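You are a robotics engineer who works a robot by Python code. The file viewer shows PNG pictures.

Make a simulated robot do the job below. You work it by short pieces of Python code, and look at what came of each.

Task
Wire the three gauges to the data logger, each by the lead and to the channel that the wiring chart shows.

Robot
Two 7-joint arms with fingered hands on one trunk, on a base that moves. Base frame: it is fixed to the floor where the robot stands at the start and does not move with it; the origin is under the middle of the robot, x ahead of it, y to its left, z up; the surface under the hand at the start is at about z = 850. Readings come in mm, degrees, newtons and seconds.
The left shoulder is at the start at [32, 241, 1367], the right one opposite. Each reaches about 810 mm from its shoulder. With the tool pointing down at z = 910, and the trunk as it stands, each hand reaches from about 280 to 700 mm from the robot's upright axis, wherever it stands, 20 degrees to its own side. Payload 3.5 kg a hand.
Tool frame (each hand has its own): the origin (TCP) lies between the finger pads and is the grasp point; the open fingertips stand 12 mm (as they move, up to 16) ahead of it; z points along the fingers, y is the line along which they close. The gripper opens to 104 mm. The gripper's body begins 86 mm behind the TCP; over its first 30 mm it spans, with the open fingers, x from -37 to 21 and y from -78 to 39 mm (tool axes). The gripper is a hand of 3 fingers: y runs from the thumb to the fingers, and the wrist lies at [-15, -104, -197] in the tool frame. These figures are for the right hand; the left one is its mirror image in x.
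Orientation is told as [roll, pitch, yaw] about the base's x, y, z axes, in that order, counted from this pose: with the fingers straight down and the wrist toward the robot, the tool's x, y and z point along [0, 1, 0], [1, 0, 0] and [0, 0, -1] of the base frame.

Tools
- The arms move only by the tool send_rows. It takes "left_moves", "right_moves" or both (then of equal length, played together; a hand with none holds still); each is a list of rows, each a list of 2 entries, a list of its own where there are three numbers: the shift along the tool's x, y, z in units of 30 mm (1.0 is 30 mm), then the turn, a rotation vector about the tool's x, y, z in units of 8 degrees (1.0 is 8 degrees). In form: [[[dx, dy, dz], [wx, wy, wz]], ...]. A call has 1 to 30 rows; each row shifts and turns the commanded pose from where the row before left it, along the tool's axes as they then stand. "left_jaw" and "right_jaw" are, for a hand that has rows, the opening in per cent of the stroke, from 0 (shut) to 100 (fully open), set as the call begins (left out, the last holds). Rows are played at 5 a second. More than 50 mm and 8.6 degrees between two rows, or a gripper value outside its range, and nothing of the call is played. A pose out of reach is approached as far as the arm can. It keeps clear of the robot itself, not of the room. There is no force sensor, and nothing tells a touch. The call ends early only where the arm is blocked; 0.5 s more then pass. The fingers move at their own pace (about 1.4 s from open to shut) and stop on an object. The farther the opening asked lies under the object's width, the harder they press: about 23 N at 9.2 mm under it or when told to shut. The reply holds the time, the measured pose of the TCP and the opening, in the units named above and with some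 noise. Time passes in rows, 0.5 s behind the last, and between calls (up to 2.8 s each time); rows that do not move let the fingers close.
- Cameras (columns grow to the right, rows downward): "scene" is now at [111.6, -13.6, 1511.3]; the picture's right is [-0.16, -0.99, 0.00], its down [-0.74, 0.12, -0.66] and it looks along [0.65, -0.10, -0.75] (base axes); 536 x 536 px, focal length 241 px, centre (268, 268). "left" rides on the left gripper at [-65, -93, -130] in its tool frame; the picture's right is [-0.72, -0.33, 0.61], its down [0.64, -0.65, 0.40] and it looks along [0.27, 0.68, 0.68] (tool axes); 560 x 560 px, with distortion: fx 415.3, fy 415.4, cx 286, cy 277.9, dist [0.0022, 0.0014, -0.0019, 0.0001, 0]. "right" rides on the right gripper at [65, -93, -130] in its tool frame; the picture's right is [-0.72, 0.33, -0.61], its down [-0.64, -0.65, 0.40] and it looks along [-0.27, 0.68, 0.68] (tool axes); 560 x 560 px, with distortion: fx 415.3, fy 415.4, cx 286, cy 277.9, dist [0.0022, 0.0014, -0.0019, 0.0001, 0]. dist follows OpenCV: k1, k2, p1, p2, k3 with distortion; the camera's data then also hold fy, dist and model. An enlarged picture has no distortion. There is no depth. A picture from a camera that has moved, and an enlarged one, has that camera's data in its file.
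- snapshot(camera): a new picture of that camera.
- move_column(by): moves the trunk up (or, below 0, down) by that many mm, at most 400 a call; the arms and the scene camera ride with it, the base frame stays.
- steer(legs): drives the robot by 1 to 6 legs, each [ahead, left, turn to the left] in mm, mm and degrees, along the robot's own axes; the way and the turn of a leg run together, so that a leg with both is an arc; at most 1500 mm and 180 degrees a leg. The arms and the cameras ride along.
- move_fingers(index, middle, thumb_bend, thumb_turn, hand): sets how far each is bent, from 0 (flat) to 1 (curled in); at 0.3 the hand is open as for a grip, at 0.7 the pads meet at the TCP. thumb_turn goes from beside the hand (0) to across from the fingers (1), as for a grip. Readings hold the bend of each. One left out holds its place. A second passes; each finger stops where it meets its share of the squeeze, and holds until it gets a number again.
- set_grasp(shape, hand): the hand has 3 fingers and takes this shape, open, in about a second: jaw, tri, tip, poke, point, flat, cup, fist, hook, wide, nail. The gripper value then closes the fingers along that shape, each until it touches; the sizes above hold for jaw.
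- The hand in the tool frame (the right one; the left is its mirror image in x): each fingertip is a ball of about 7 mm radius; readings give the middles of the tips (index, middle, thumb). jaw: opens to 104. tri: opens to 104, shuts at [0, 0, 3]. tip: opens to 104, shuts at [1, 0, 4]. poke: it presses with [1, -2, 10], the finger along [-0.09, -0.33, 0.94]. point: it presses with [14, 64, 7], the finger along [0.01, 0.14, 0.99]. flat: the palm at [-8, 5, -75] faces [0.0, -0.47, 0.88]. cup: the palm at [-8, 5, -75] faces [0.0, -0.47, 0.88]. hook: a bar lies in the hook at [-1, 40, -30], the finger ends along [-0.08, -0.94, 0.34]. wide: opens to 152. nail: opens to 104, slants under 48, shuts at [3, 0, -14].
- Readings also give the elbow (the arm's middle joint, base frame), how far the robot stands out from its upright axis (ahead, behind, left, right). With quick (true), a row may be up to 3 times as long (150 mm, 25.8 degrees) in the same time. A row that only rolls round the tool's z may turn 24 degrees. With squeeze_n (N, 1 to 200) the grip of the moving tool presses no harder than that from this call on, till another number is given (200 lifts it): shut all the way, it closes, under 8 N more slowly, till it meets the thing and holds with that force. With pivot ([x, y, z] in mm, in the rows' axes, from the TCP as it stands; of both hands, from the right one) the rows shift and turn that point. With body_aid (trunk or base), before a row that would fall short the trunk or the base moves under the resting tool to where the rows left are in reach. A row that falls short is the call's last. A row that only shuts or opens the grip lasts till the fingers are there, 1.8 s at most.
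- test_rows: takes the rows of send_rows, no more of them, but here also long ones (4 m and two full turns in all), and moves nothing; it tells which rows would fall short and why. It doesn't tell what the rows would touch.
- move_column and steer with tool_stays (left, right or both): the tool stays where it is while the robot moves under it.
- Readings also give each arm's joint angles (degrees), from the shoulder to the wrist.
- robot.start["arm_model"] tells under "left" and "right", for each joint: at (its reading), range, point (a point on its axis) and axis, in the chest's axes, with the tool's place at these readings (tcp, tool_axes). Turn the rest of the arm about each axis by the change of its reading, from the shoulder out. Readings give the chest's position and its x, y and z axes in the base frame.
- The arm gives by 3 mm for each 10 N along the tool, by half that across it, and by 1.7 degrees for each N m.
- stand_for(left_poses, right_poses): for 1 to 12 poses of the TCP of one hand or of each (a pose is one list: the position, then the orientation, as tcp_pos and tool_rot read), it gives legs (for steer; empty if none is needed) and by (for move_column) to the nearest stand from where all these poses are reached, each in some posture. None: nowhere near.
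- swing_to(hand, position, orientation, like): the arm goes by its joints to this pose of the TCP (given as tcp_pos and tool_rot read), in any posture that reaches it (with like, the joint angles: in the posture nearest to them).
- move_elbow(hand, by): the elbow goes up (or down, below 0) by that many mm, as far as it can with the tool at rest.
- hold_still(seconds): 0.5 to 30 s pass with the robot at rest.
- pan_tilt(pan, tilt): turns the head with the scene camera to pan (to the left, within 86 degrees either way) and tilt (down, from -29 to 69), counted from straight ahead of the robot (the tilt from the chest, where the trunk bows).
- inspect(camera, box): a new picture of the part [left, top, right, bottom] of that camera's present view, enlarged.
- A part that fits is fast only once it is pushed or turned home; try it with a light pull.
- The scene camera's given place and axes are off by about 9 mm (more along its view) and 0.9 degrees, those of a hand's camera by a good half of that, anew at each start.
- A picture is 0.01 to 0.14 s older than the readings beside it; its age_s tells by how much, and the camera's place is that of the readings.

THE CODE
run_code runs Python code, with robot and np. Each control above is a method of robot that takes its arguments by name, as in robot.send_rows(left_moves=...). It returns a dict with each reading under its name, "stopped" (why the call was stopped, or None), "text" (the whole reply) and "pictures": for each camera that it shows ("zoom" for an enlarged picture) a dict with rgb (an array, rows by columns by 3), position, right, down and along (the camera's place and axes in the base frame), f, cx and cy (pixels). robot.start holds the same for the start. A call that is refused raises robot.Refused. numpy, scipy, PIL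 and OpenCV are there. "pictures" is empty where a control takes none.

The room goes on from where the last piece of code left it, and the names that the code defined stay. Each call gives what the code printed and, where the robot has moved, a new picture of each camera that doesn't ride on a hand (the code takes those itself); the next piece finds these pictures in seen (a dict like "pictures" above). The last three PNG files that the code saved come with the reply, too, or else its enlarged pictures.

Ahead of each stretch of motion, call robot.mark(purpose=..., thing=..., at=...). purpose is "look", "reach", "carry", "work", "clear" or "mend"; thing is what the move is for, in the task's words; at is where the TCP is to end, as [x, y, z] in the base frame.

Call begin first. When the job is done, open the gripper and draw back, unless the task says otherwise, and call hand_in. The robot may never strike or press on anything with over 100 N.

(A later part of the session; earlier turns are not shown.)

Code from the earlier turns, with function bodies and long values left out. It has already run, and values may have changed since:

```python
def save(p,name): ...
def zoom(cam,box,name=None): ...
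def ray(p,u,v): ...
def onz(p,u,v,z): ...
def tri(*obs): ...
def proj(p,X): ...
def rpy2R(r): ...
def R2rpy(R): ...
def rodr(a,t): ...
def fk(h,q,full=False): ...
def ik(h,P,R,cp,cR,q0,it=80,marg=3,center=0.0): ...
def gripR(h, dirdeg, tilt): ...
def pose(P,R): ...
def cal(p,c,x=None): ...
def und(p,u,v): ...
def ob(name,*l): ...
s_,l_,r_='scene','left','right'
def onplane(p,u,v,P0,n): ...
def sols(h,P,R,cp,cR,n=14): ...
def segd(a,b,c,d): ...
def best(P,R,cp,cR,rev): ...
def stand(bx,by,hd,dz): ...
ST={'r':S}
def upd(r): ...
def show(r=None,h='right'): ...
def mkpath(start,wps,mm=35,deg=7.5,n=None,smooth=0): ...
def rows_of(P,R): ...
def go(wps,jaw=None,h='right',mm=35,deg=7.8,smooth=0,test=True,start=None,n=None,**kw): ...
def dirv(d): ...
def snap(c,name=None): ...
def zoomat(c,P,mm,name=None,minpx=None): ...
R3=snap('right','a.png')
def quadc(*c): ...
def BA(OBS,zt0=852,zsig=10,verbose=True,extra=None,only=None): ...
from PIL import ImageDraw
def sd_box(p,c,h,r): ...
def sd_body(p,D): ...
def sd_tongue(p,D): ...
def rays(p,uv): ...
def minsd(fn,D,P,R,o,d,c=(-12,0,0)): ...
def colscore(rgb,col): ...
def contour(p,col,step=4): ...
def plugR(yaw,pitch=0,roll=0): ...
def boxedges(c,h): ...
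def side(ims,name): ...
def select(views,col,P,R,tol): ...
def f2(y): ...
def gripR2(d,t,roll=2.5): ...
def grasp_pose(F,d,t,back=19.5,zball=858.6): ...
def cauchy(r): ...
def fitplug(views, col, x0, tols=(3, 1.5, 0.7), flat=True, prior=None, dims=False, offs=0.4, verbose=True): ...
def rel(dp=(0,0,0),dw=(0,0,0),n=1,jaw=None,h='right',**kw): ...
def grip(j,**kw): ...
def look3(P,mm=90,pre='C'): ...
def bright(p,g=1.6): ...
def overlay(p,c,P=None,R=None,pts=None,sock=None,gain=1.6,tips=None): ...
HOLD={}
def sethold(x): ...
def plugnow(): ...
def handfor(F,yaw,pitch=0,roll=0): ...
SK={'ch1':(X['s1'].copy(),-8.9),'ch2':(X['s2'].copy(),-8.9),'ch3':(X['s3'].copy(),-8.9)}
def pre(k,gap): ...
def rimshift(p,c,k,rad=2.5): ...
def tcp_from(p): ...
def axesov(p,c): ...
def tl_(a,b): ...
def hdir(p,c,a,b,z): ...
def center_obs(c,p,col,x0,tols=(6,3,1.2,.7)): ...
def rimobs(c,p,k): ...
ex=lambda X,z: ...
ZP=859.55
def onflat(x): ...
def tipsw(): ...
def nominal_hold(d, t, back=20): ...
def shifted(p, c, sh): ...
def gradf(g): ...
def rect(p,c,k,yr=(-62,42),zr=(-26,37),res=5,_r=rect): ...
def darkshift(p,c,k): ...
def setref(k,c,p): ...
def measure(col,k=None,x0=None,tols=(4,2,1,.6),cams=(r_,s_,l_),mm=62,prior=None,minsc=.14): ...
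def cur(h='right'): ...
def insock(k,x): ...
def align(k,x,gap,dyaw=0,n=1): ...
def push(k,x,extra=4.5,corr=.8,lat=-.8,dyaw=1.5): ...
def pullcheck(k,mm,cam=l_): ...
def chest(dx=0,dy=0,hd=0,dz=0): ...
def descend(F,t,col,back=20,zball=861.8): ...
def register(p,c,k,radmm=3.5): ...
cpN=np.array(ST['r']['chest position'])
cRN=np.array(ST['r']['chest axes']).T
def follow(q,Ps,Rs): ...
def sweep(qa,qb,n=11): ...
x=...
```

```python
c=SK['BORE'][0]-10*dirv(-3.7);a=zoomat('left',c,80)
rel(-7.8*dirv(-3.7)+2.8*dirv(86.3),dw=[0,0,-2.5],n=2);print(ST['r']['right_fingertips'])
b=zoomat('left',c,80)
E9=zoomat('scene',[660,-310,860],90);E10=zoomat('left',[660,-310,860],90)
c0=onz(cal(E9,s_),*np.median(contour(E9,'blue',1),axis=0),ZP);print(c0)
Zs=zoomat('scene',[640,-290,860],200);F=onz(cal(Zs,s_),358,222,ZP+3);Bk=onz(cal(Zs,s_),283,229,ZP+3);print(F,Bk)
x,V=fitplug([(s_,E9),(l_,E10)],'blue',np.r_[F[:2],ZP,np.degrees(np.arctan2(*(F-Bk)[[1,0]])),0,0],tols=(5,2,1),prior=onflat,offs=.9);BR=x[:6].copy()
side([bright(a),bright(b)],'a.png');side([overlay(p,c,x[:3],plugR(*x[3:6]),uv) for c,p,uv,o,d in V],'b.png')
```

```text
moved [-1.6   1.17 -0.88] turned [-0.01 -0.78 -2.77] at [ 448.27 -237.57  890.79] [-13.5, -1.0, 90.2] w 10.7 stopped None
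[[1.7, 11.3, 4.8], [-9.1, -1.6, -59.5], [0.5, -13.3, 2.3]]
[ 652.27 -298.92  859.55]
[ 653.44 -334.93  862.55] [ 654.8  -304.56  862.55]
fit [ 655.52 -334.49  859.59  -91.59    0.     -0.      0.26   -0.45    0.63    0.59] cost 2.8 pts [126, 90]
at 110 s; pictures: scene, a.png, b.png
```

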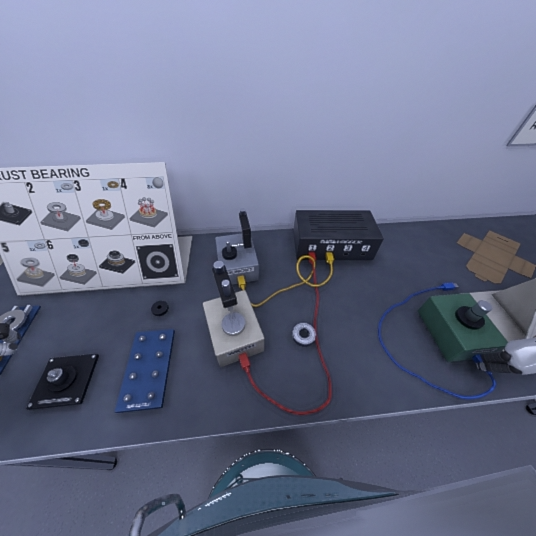

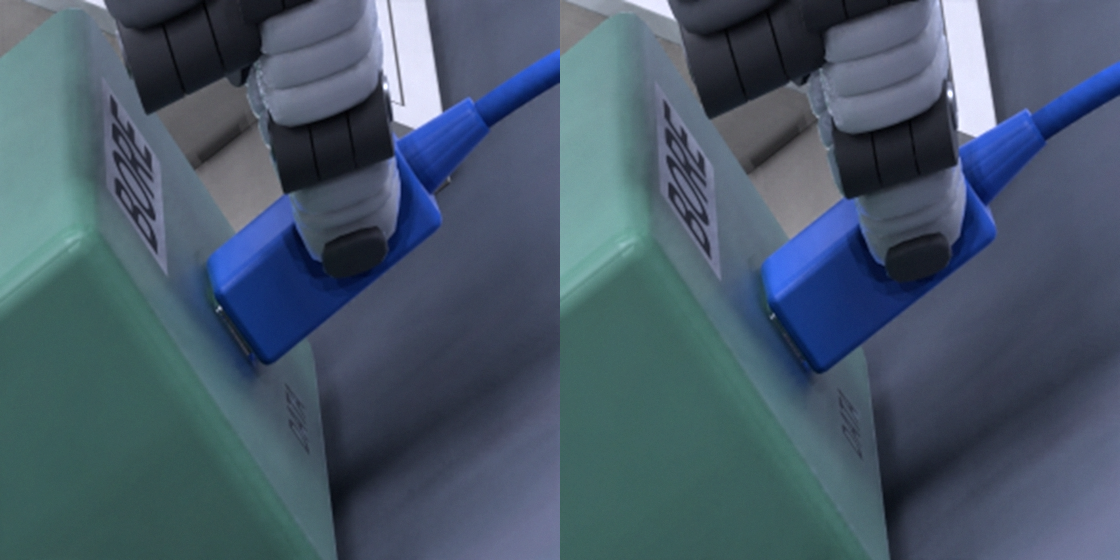

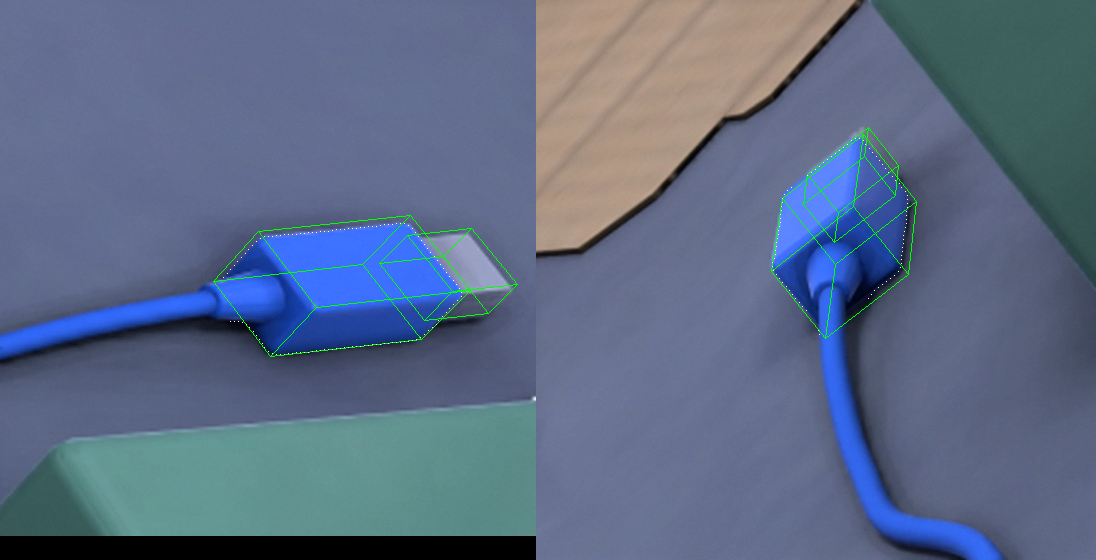

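```python
P3,R3_=tcp_from(R3);q3=cal(R3,r_)
TB=[]
for nm,u,v,w in[('tip',255,417,36),('ip',272,418,50),('prox',298,424,66),('mcp',338,420,78),('meta',405,362,140),('base',470,318,110)]:
    for xt in(0,8):
        W=onplane(q3,u,v,P3+R3_@[xt,0,0],R3_[:,0]);z=(W-q3['position'])@q3['along'];print(nm,xt,R3_.T@(W-P3),'r',round(w/2*z/415,1),end=' | ')
        if xt==0:TB.append((R3_.T@(W-P3),w/2*z/415))
    print()
Bc=np.array([469.25,-237.95,885])+65*dirv(-3.7);Rb_=plugR(-3.7)
print('box corners',[Bc+Rb_@[65,s*50,0] for s in(-1,1)])
parts=TB+[(np.array(a,float),r) for a,r in[((-15,-104,-197),48),((-15,-88,-175),33),((-15,-71,-153),33),((-8,-45,-125),28),((15,-70,-150),8),((35,-85,-150),8),((52,-98,-150),8),((69,-103,-140),15),((72,-112,-149),17),((76,-122,-159),17)]]
def room(Pg,Rg):
    W=np.array([Pg+Rg@a for a,r in parts]);r=np.array([r for a,r in parts])
    box=sd_box((W-Bc)@Rb_,[0,0,0],[65,50,33],2)-r
    m=np.array([534.7,-241.7]);pin=np.hypot(np.maximum(np.linalg.norm(W[:,:2]-m,axis=1)-11,0),np.maximum(W[:,2]-977,0))-r
    a,b=np.array([441,-330,852.]),np.array([590,-339,1114.]);u=b-a;s=np.clip((W-a)@u/(u@u),0,1);card=np.linalg.norm(W-a-np.outer(s,u),axis=1)-r
    return [(round(v.min(),1),int(v.argmin())) for v in(box,pin,card)]
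for t in(10,16,20,24,30):
    Pg,Rg=grasp_pose(BR[:3],BR[3],t,back=20,zball=861.8);b=best(Pg,Rg,cpN,cRN,True);print(t,room(Pg,Rg),round(b[0]),None if b[1] is None else b[1].round(),round(b[2]))
```

```text
tip 0 [ -0.   -26.65   4.05] r 7.1 | tip 8 [  8.   -34.77 -11.84] r 6.3 | 
ip 0 [  0.   -29.63  -9.02] r 9.2 | ip 8 [  8.   -37.41 -23.44] r 8.2 | 
prox 0 [  0.   -35.32 -26.84] r 10.9 | prox 8 [  8.   -42.46 -39.24] r 9.6 | 
mcp 0 [  0.   -37.54 -46.41] r 11.4 | mcp 8 [  8.   -44.43 -56.59] r 10.1 | 
meta 0 [  0.   -23.32 -68.35] r 19.7 | meta 8 [  8.   -31.81 -76.05] r 17.4 | 
base 0 [  0.   -15.32 -88.02] r 14.4 | base 8 [  8.   -24.72 -93.5 ] r 12.8 | 
box corners [array([ 595.75, -296.23,  885.  ]), array([ 602.21, -196.44,  885.  ])]
10 [(np.float64(11.7), 3), (np.float64(4.3), 13), (np.float64(-1.0), 6)] -3 [ 61.  85. -87.  92.  48. -25.  37.] 53
16 [(np.float64(10.2), 3), (np.float64(13.6), 13), (np.float64(18.9), 6)] 6 [ 60.  84. -86.  96.  35. -31.  47.] 72
20 [(np.float64(9.8), 3), (np.float64(19.6), 12), (np.float64(32.1), 6)] 13 [ 59.  84. -86.  98.  28. -35.  50.] 85
24 [(np.float64(9.7), 3), (np.float64(16.5), 8), (np.float64(45.2), 6)] 19 [ 59.  83. -86.  99.  23. -40.  53.] 98
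30 [(np.float64(9.6), 3), (np.float64(10.1), 8), (np.float64(64.2), 6)] 27 [ 52.  81. -79. 101.  16. -47.  54.] 114
at 110 s; pictures: none, as the robot has not moved
```

```python
parts+=[(np.array(a,float),r) for a,r in[((0,25,4),8),((3,36,-14),10),((4,42,-35),12),((-12,34,-30),12),((12,36,-80),13),((-14,38,-80),13),((-5,0,-100),26)]]
Pg,Rg=grasp_pose(BR[:3],BR[3],22,back=20,zball=861.8)
P,R=cur()
wp=[(P+R@[0,0,-42]+[-4,0,0],R,21),([455,-215,1000],gripR2(-15,15)),([560,-225,1020],gripR2(-60,20)),([648,-290,995],gripR2(-88,22)),(Pg+[0,0,80],Rg)]
Ps,Rs=mkpath((P,R),wp+[(Pg,Rg)],smooth=1)
print([[r[0] for r in room(p_,r_2)] for p_,r_2 in zip(Ps[2::2],Rs[2::2])]);t=robot.test_rows(right_moves=rows_of(Ps,Rs))['text'];print(len(Ps),t)
assert 'every row is in' in t and min(min(r[0] for r in room(p_,r_2)) for p_,r_2 in zip(Ps[3:],Rs[3:]))>5
robot.mark(purpose='clear',thing="blue lead's plug in the BORE gauge",at=wp[0][0].tolist())
grip(29)
robot.mark(purpose='reach',thing="blue lead's other plug",at=Pg.tolist())
go(wp,start=cur(),smooth=1,deg=8.3);show()
G1=zoomat('right',BR[:3]-14*dirv(BR[3]),70)
x,V=fitplug([(r_,G1),(s_,E9),(l_,E10)],'blue',BR,prior=onflat,offs=.8)
side([overlay(G1,r_,x[:3],plugR(*x[3:6]),V[0][2]),bright(zoomat('left',SK['BORE'][0]-10*dirv(-3.7),80)),bright(zoomat('left',[580,-270,1000],400),1.2)],'a.png')
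```

```text
[[np.float64(23.4), np.float64(76.6), np.float64(72.8)], [np.float64(59.7), np.float64(67.7), np.float64(97.6)], [np.float64(75.9), np.float64(45.8), np.float64(95.7)], [np.float64(82.5), np.float64(29.9), np.float64(89.2)], [np.float64(87.2), np.float64(28.2), np.float64(86.0)], [np.float64(78.9), np.float64(36.3), np.float64(71.4)], [np.float64(63.3), np.float64(66.7), np.float64(60.0)], [np.float64(30.8), np.float64(55.4), np.float64(40.2)], [np.float64(9.7), np.float64(19.3), np.float64(38.7)]]
19 every row is in reach
right fingertips at the last pose, as now bent (base frame): [[667.0, -313.0, 861.0], [652.0, -299.0, 923.0], [643.0, -313.0, 862.0]]
w 30.9 [[-0.9, 22.2, 3.8], [-9.7, -4.7, -49.3], [-0.9, -23.0, 2.8]] [0.58, 0.94, 0.58, 1.0] [449.5, -236.0, 889.7] None
15 rows; pos err [-0.06 -0.16 -1.04] rot err [-0.11  0.09  0.21]
time 115.0
stopped None
right_tcp_pos [656.4, -314.1, 944.0]
right_tool_rot [-22.2, -2.4, -1.3]
right_gripper_width 30.9
right_fingertips [[-0.9, 22.2, 3.8], [-9.0, -3.8, -48.3], [-0.9, -23.0, 2.8]]
right_bend [0.58, 0.93, 0.58, 1.0]
right_joint angles [51.8, 89.6, -66.4, 106.3, 39.3, -45.0, 37.6]
right_elbow [286.4, -303.2, 1225.1]
robot x, y, heading [198.5, 233.8, 0.4]
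chest position [235.4, 237.6, 1237.9]
fit [ 655.71 -334.4   859.53  -92.03    0.01   -0.      0.27    0.49   -0.05   -0.61    0.35    0.58] cost 4.2 pts [151, 113, 61]
at 115 s; pictures: scene, a.png
```

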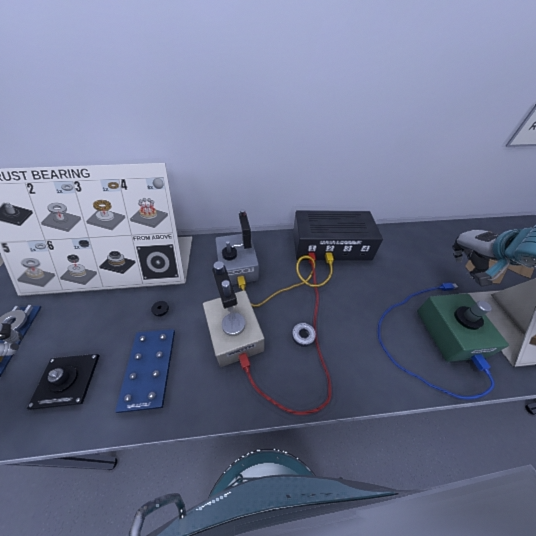

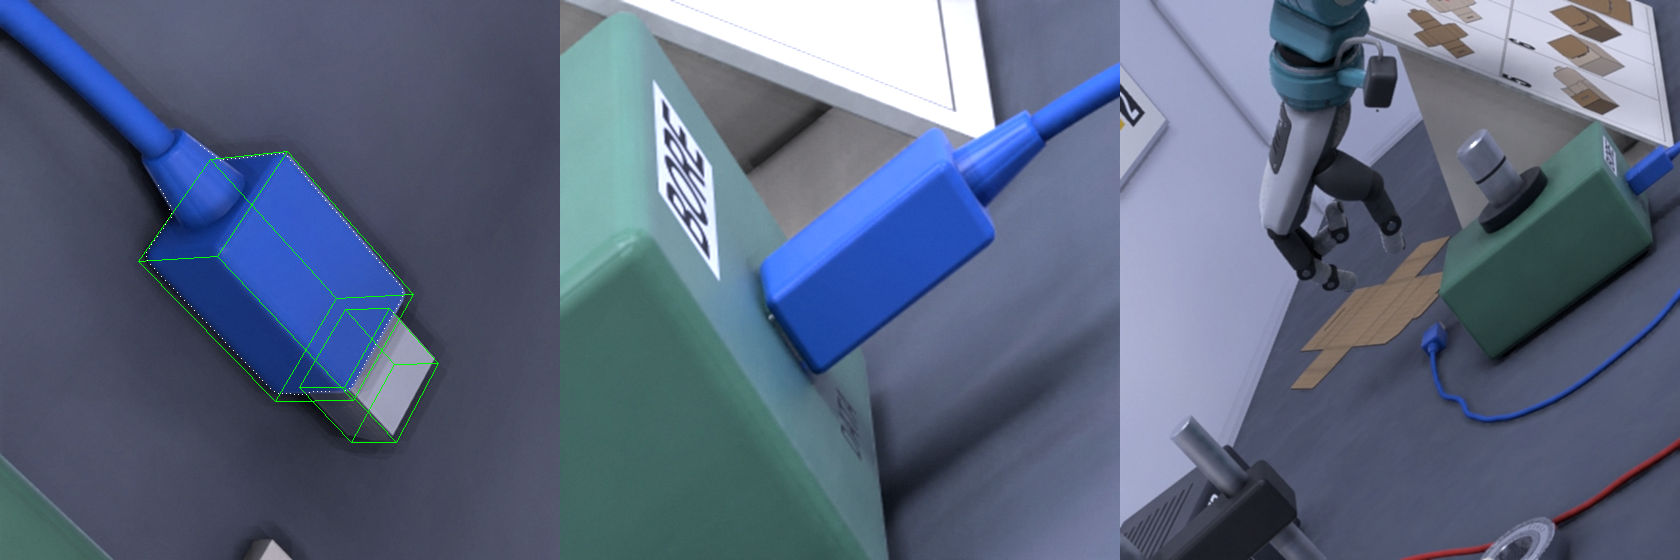

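```python
BR=x[:6].copy();P,R=cur();ims=[]
for c,mm in((l_,330),(s_,260)):
    p=zoomat(c,[600,-260,1030],mm);q=cal(p,c);im=bright(p,1.3);d=ImageDraw.Draw(im)
    for a,r in parts+[(R.T@(np.array([534.7,-241.7,977])-P),11)]:
        W=P+R@a;u,v=proj(q,W);rr=r*p['f']/((W-q['position'])@q['along']);d.ellipse([u-rr,v-rr,u+rr,v+rr],outline=(0,255,0))
    ims.append(im)
side(ims,'a.png')
```

```text
at 115 s; pictures: a.png
```

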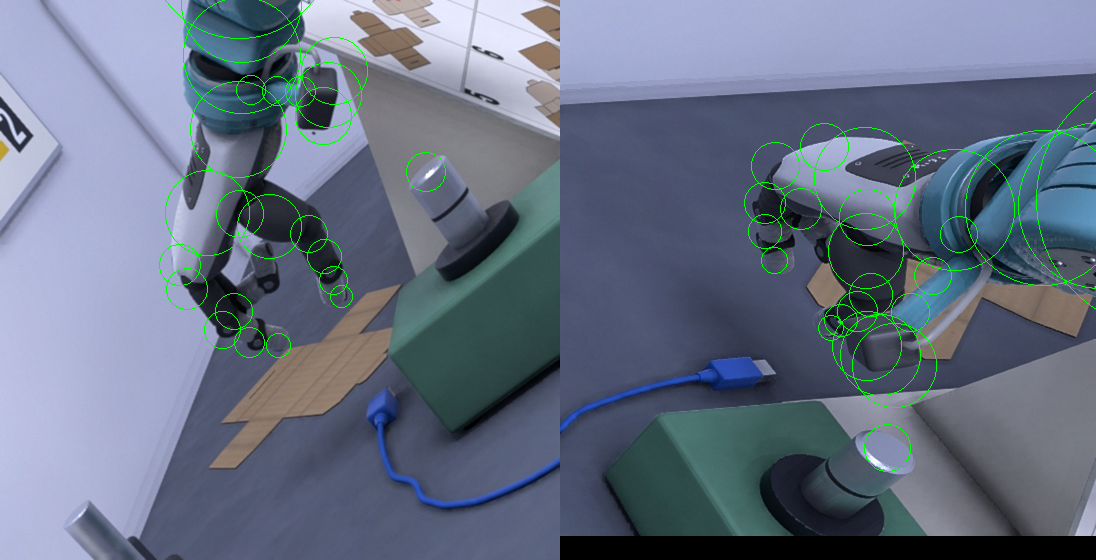

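```python
x=descend(BR,22,'blue',back=20,zball=861.6)
P,R=cur();HOLD['p']=R.T@(x[:3]-P)+[0,0,-1];HOLD['p'][1]=-.8;HOLD['R']=R.T@plugR(*x[3:6])
Pe,Re=handfor(pre('ch3',12),-8.9);print(Pe,R2rpy(Re))
wp=[(P+[0,0,22],R,11),([664,-305,930],R,25),([695,-240,945],gripR2(-70,22)),([715,-150,930],gripR2(-30,22)),(Pe+[-22,-8,8],Re,30),(Pe,Re,20)]
Ps,Rs=mkpath((P,R),wp,smooth=1);print([min(r[0] for r in room(p_,r_2)) for p_,r_2 in zip(Ps,Rs)]);print(len(Ps),robot.test_rows(right_moves=rows_of(Ps,Rs))['text'])
side([bright(zoomat('left',[590,-260,950],260),1.3),bright(zoomat('scene',[590,-260,950],260),1.3)],'b.png')
```

```text
4 rows; pos err [-2.52 -1.4   0.06] rot err [-0.17 -0.01  0.12]
fit [ 651.9  -332.92  859.53  -99.91    0.01   -0.     -0.      0.  ] cost 2.7 pts [38]
tips in plug frame [[-19.47  20.98   2.66]
 [-13.61 -23.83   1.58]] tcp [ 653.69 -314.31  864.39] [653.9, -314.6, 865.6] [[-0.9, 22.2, 3.8], [-9.0, -3.8, -48.3], [-0.9, -23.0, 2.8]]
[751.35 -71.96 889.19] [-22.17  -2.52  89.12]
[np.float64(7.7), np.float64(7.7), np.float64(12.9), np.float64(20.0), np.float64(33.6), np.float64(44.6), np.float64(55.0), np.float64(63.6), np.float64(67.6), np.float64(69.4), np.float64(67.1), np.float64(63.1), np.float64(58.3), np.float64(53.3), np.float64(48.0), np.float64(44.5), np.float64(47.2), np.float64(57.8), np.float64(65.0)]
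19 every row is in reach
right fingertips at the last pose, as now bent (base frame): [[756.0, -49.0, 888.0], [745.0, -77.0, 938.0], [755.0, -94.0, 887.0]]
at 116 s; pictures: scene, a.png, b.png
```

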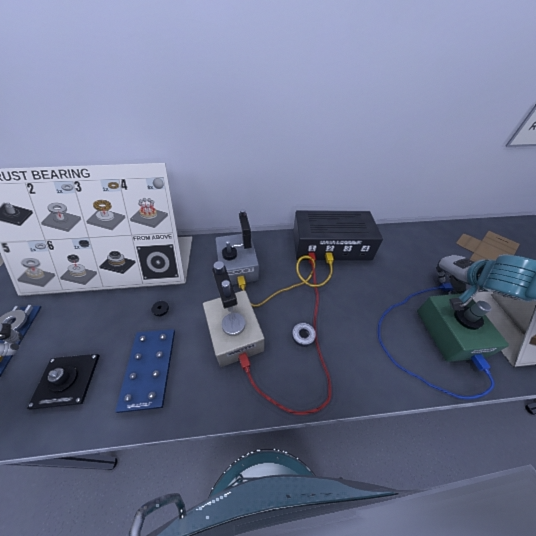

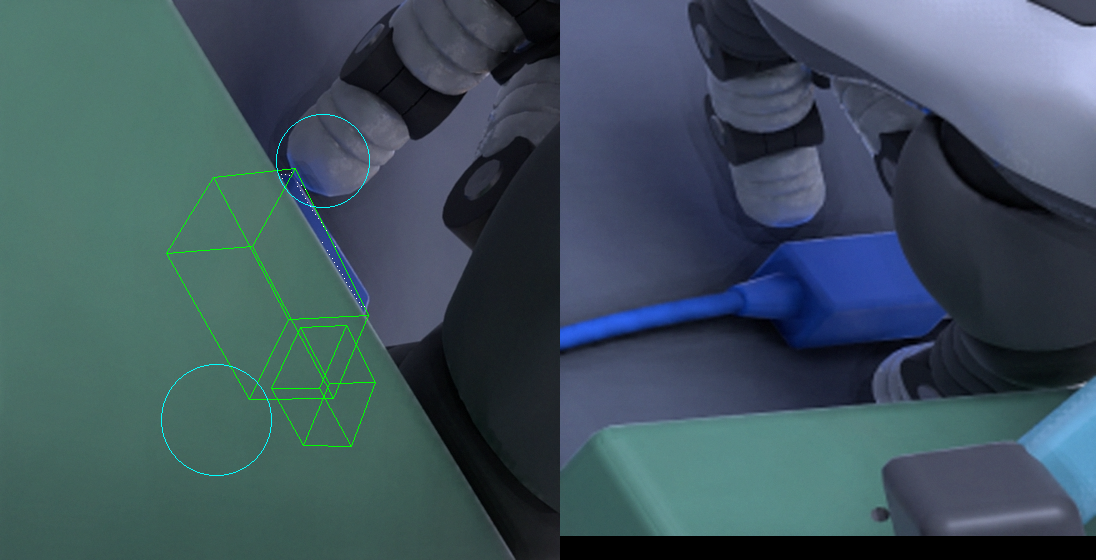

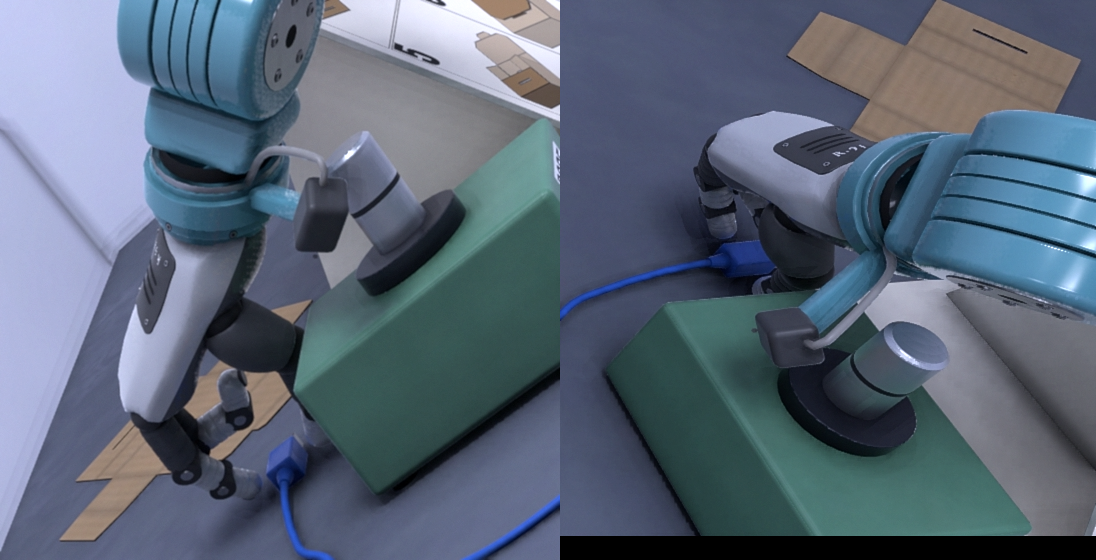

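```python
x=BR.copy();print('tips',(tipsw()[[0,2]]-x[:3])@plugR(x[3]))
grip(0)
P,R=cur();HOLD['p']=R.T@(x[:3]-P)+[0,0,-1];HOLD['p'][1]=-.8;HOLD['R']=R.T@plugR(*x[3:6])
Pe,Re=handfor(pre('ch3',12),-8.9);print(Pe,R2rpy(Re))
wp=[(P+[2,0,22],R,11),([666,-305,930],R,25),([695,-240,945],gripR2(-70,22)),([715,-150,930],gripR2(-30,22)),(Pe+[-22,-8,8],Re,30),(Pe,Re,20)]
robot.mark(purpose='carry',thing="blue lead's plug to channel 3",at=handfor(SK['ch3'][0],-8.9)[0].tolist())
go(wp,start=(P,R),smooth=1,deg=8.3);show()
x,V=measure('blue','ch3',tols=(3,1.5,.6),prior=lambda x:[x[5]/3],minsc=.17)
```

```text
tips [[-17.64  19.71   3.26]
 [-17.92 -25.49   2.2 ]]
w 12.5 [[1.9, 10.4, 3.9], [-8.6, -4.1, -50.1], [0.1, -14.1, 1.0]] [0.67, 0.95, 0.64, 1.0] [653.8, -314.8, 865.9] None
[750.48 -69.31 889.66] [-22.17  -2.52  81.22]
16 rows; pos err [2.91 1.8  0.68] rot err [ 0.14  0.19 -0.56]
time 121.2
stopped None
right_tcp_pos [752.7, -67.9, 890.2]
right_tool_rot [-22.0, -2.6, 80.7]
right_gripper_width 10.5
right_fingertips [[1.9, 10.4, 3.9], [-8.1, -2.3, -59.0], [0.1, -14.1, 1.0]]
right_bend [0.67, 1.0, 0.64, 1.0]
right_joint angles [59.3, 57.8, -66.4, 81.2, 106.4, -45.1, -83.1]
right_elbow [412.0, -243.1, 1138.3]
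robot x, y, heading [198.5, 233.8, 0.4]
chest position [236.3, 237.6, 1237.3]
right reg 0.34 [ 1.52 -0.63]
scene reg 0.09 [-0.19 -0.03]
left reg 0.09 [-0.55 -0.66]
fit [773.65 -71.18 883.99  -6.44   0.19  -1.    -0.01  -0.01  -0.06  -0.55   0.19   0.38] cost 3.8 pts [75, 37, 24]
tip in socket frame [-8.15  2.79 -0.74] face [-19.94   2.28  -0.7 ] dyaw,pitch,roll 2.46 [ 0.19 -1.  ]
at 121 s; pictures: scene, a.png, b.png
```

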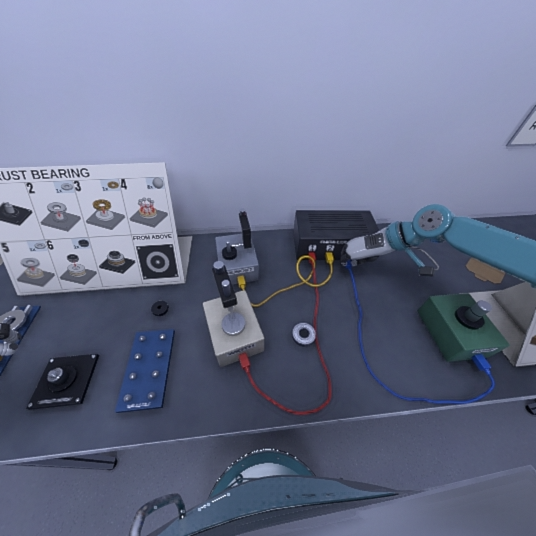

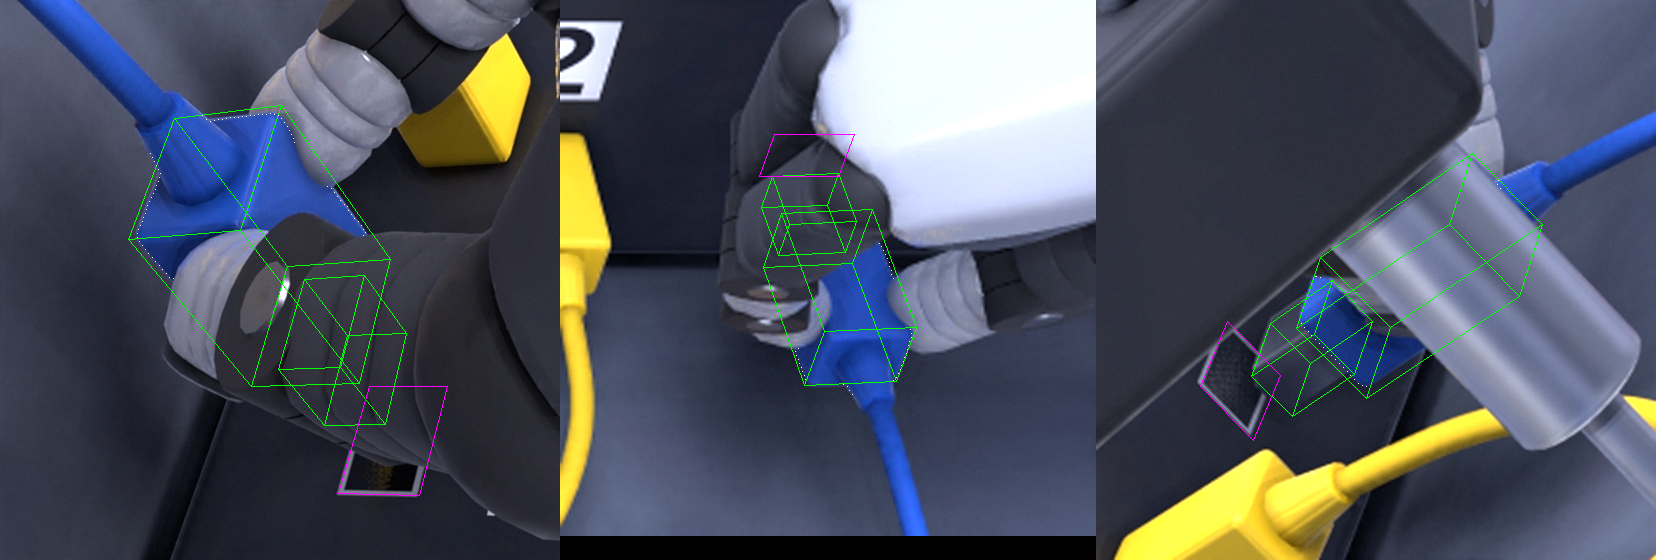

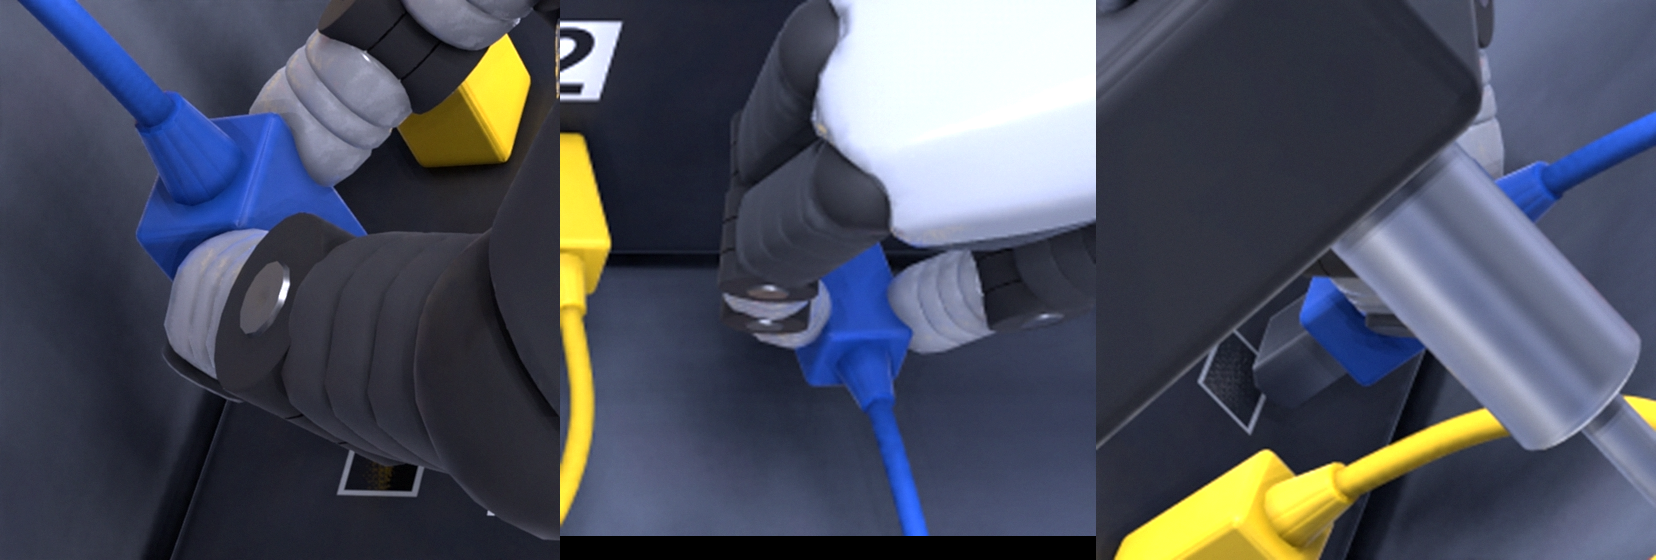

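```python
x,V=measure('blue','ch3',x0=x,tols=(1.5,.6),prior=lambda x:[x[5]/3],minsc=.08)
align('ch3',x,2.6,n=2)
x,V=measure('blue','ch3',tols=(2.5,1.2,.6),prior=lambda x:[x[5]/3],minsc=.06)
```

```text
right reg 0.34 [ 1.52 -0.63]
scene reg 0.09 [-0.21 -0.04]
left reg 0.09 [-0.57 -0.65]
fit [773.57 -71.22 883.95  -6.4    0.18  -0.9   -0.08  -0.01  -0.06  -0.11   0.03  -0.03] cost 6.0 pts [77, 41, 56]
tip in socket frame [-8.22  2.75 -0.78] face [-20.01   2.24  -0.74] dyaw,pitch,roll 2.5 [ 0.18 -0.9 ]
hold [-16.64  -0.66  13.57] [  -5.01 -157.7    -4.07]
moved [ 4.73 -2.22  0.96] turned [ 0.76 -0.08 -2.32] at [758.12 -69.74 891.3 ] [-22.0, -3.4, 78.4] w 10.5 stopped None
right reg 0.32 [-0.05 -2.18]
scene reg 0.04 [-0.86  1.37]
left reg 0 [0. 0.]
fit [779.19 -74.66 885.46  -8.54   0.21   0.31  -0.01  -0.01   0.06  -0.62   0.27   0.38] cost 3.7 pts [75, 36, 46]
tip in socket frame [-2.12 -0.22  0.73] face [-13.92  -0.3    0.77] dyaw,pitch,roll 0.36 [0.21 0.31]
at 122 s; pictures: scene, a.png, b.png
```

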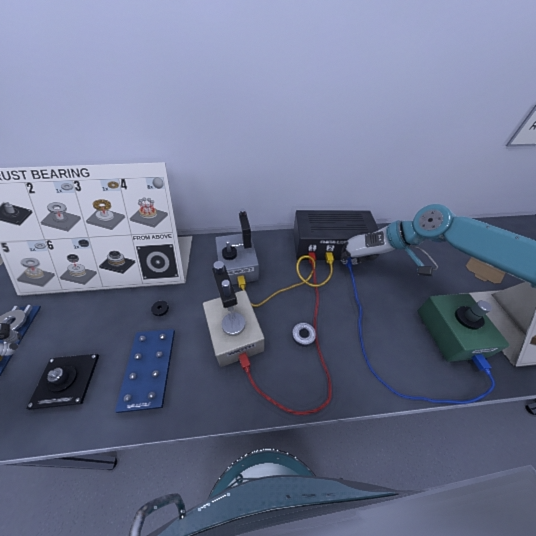

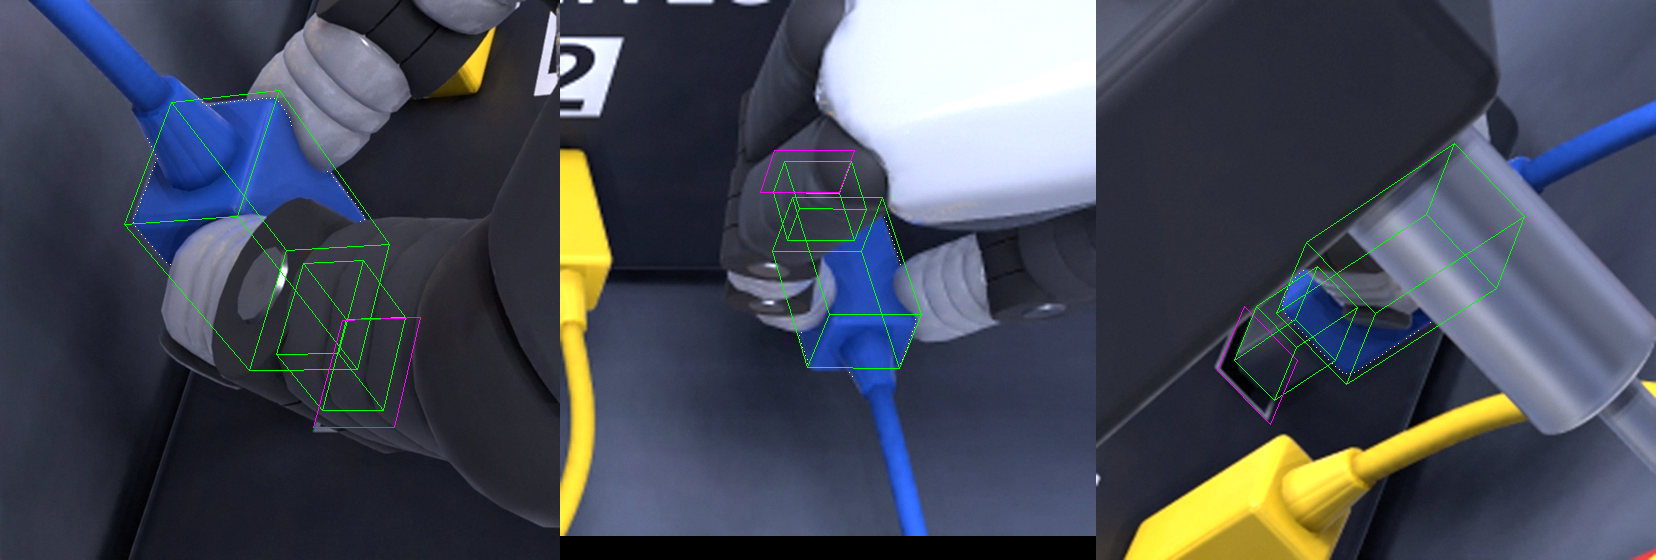

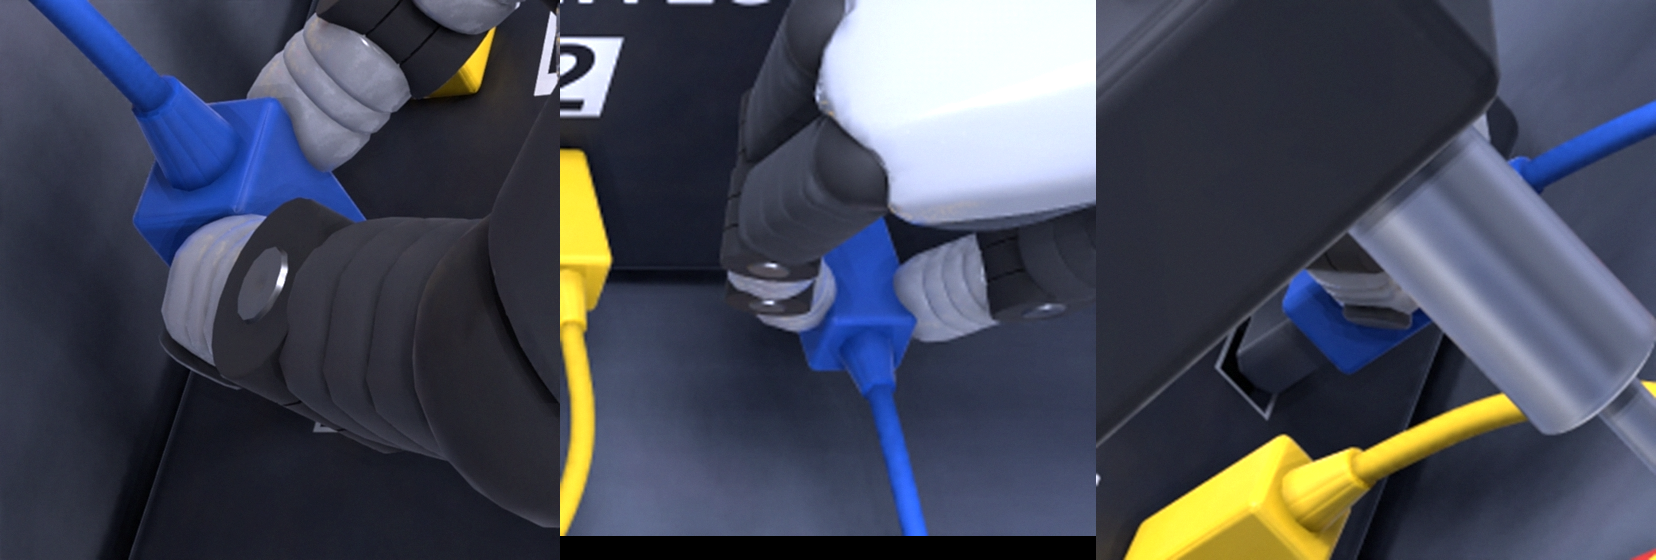

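```python
push('ch3',x,extra=7,corr=1.0,lat=-2.4,dyaw=2.8)
x,V=measure('blue','ch3',x0=np.r_[SK['ch3'][0]-1*dirv(-8.9),-9,0,0],tols=(3,1.5,.6),prior=lambda x:[x[5]/3],minsc=.17)
```

```text
hold [-17.91  -0.9   13.45] [  -5.12 -157.68   -3.42]
asked [20.92 -2.18 -0.73] moved [17.67 -0.8  -0.31] None [[1.9, 10.4, 3.9], [-8.1, -2.3, -59.0], [2.6, -13.1, 2.1]]
right reg 0.33 [0.2  0.34]
scene reg 0.07 [-0.71  1.56]
left reg 0 [0. 0.]
fit [792.83 -76.35 884.59  -9.41   0.76   1.47  -0.    -0.    -0.2   -0.47   0.47  -0.08] cost 5.9 pts [80, 50, 63]
tip in socket frame [11.62  0.04 -0.25] face [-0.18  0.14 -0.09] dyaw,pitch,roll -0.51 [0.76 1.47]
at 124 s; pictures: scene, a.png, b.png
```

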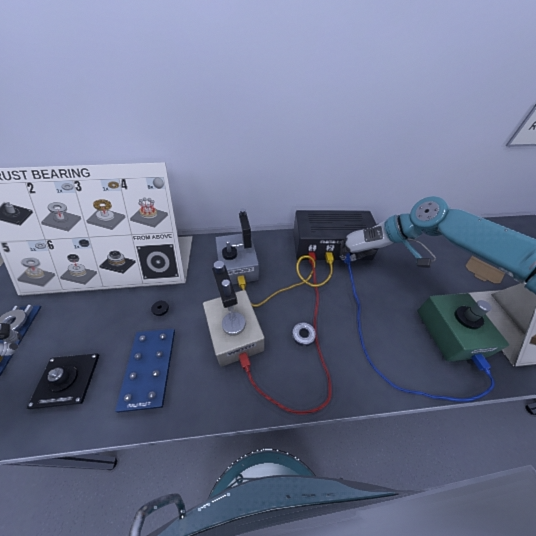

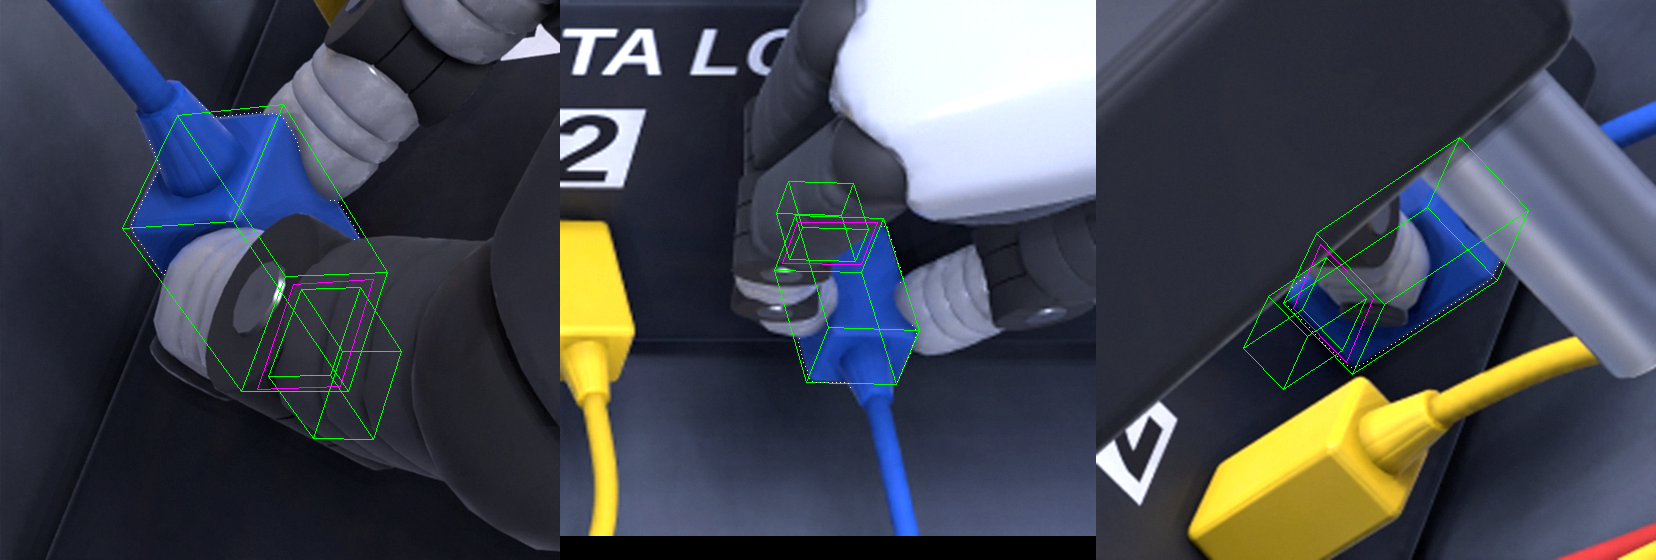

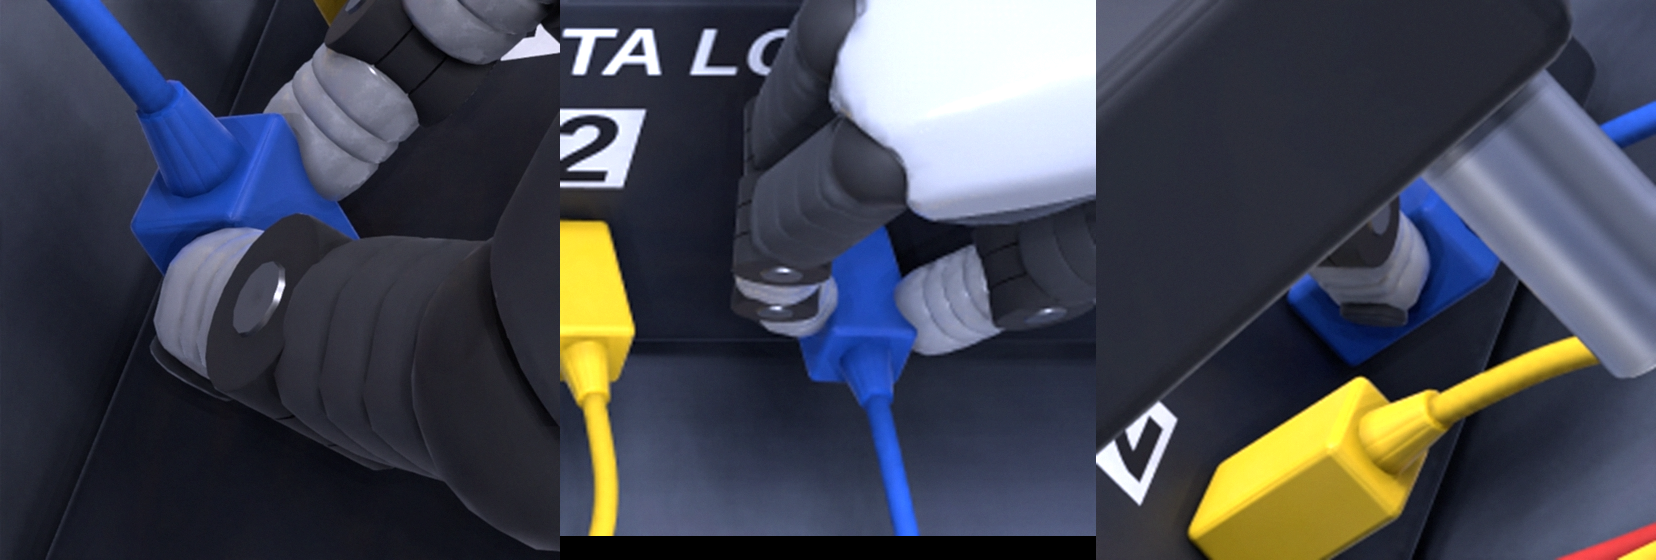

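```python
pullcheck('ch3',7.8)
x,V=fitplug([(r_,(lambda p:shifted(p,r_,register(zoomat(r_,SK['ch3'][0]+[0,-12,6],125),r_,'ch3')[1]))(zoomat(r_,x[:3]-8*dirv(-9),62))),(l_,zoomat(l_,x[:3]-8*dirv(-9),74)),(s_,zoomat(s_,x[:3]-8*dirv(-9),74))],'blue',x[:6],flat=False,tols=(1.5,.6),offs=np.array([.2,.2,.9,.9,.9,.9]));print(insock('ch3',x))
```

```text
moved [-2.01 -0.4  -0.56] turned [-0.04 -0.5  -0.16] at [773.44 -73.66 890.43] [-22.3, -3.6, 81.3] w 10.1 stopped None
[[1.9, 10.4, 3.9], [-8.1, -2.3, -59.0], [0.9, -13.0, 2.9]]
fit [793.34 -77.01 884.42  -7.86   0.74   2.01  -0.04  -0.02  -0.48  -0.05   0.05  -0.5 ] cost 5.6 pts [77, 64, 41]
[12.22 -0.21 -0.42]
at 124 s; pictures: scene, a.png
```

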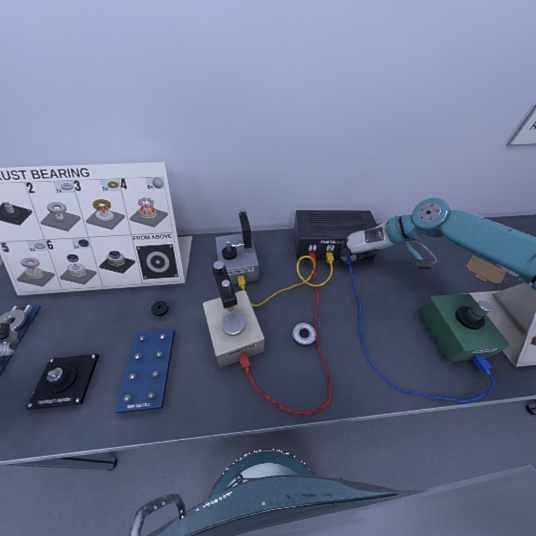

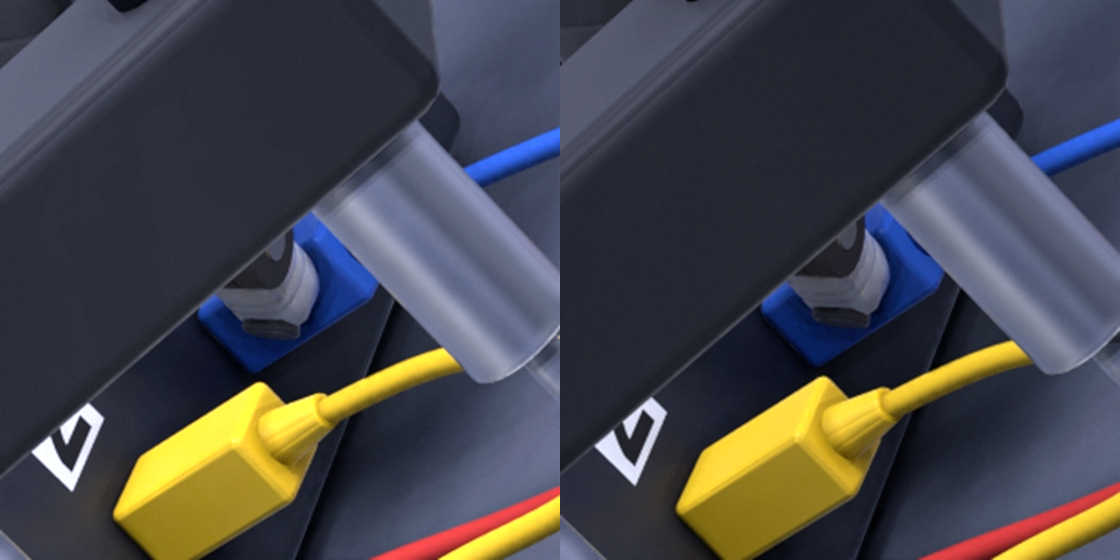

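```python
P,R=cur();Pf=np.array([680,-120,1030.])
robot.mark(purpose='clear',thing="blue lead's plug in channel 3",at=Pf.tolist())
grip(32)
P,R=cur()
go([(P+R@[0,0,-25],R,25),(P+R@[0,0,-62],R)],start=(P,R))
go([(Pf,R)],jaw=100,start=cur());show()
side([bright(zoomat('scene',SK['ch2'][0]-20*dirv(-9),200),1.5),bright(zoomat('right',SK['ch2'][0]-20*dirv(-9),200),1.5),bright(zoomat('left',SK['ch2'][0]-20*dirv(-9),160),1.5)],'a.png')
side([bright(zoomat('scene',SK[k][0]-10*dirv(SK[k][1]),120),1.2) for k in('RUN','WID','BORE')],'b.png')
side([bright(zoomat('left',SK[k][0]-10*dirv(SK[k][1]),80),1.2) for k in('RUN','WID','BORE')],'c.png')
```

```text
w 33.5 [[0.3, 24.0, 3.5], [-9.2, -4.4, -50.3], [0.6, -24.1, 1.5]] [0.56, 0.95, 0.56, 1.0] [772.3, -77.0, 890.9] None
3 rows; pos err [ 0.47  1.3  -1.98] rot err [-0.03 -0.19 -0.  ]
4 rows; pos err [-1.84 -0.28  0.98] rot err [-0.02 -0.15  0.04]
time 128.1
stopped None
right_tcp_pos [678.5, -120.6, 1031.4]
right_tool_rot [-22.3, -3.5, 81.3]
right_gripper_width 101.5
right_fingertips [[-0.5, 56.7, 3.2], [-9.3, -3.8, -47.3], [0.0, -59.5, 2.6]]
right_bend [0.31, 0.93, 0.3, 0.97]
right_joint angles [65.0, 80.7, -59.3, 102.2, 115.6, -55.4, -76.9]
right_elbow [325.9, -294.8, 1209.1]
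robot x, y, heading [198.5, 233.9, 0.4]
chest position [234.6, 237.0, 1236.4]
at 128 s; pictures: scene, a.png, b.png, c.png
```

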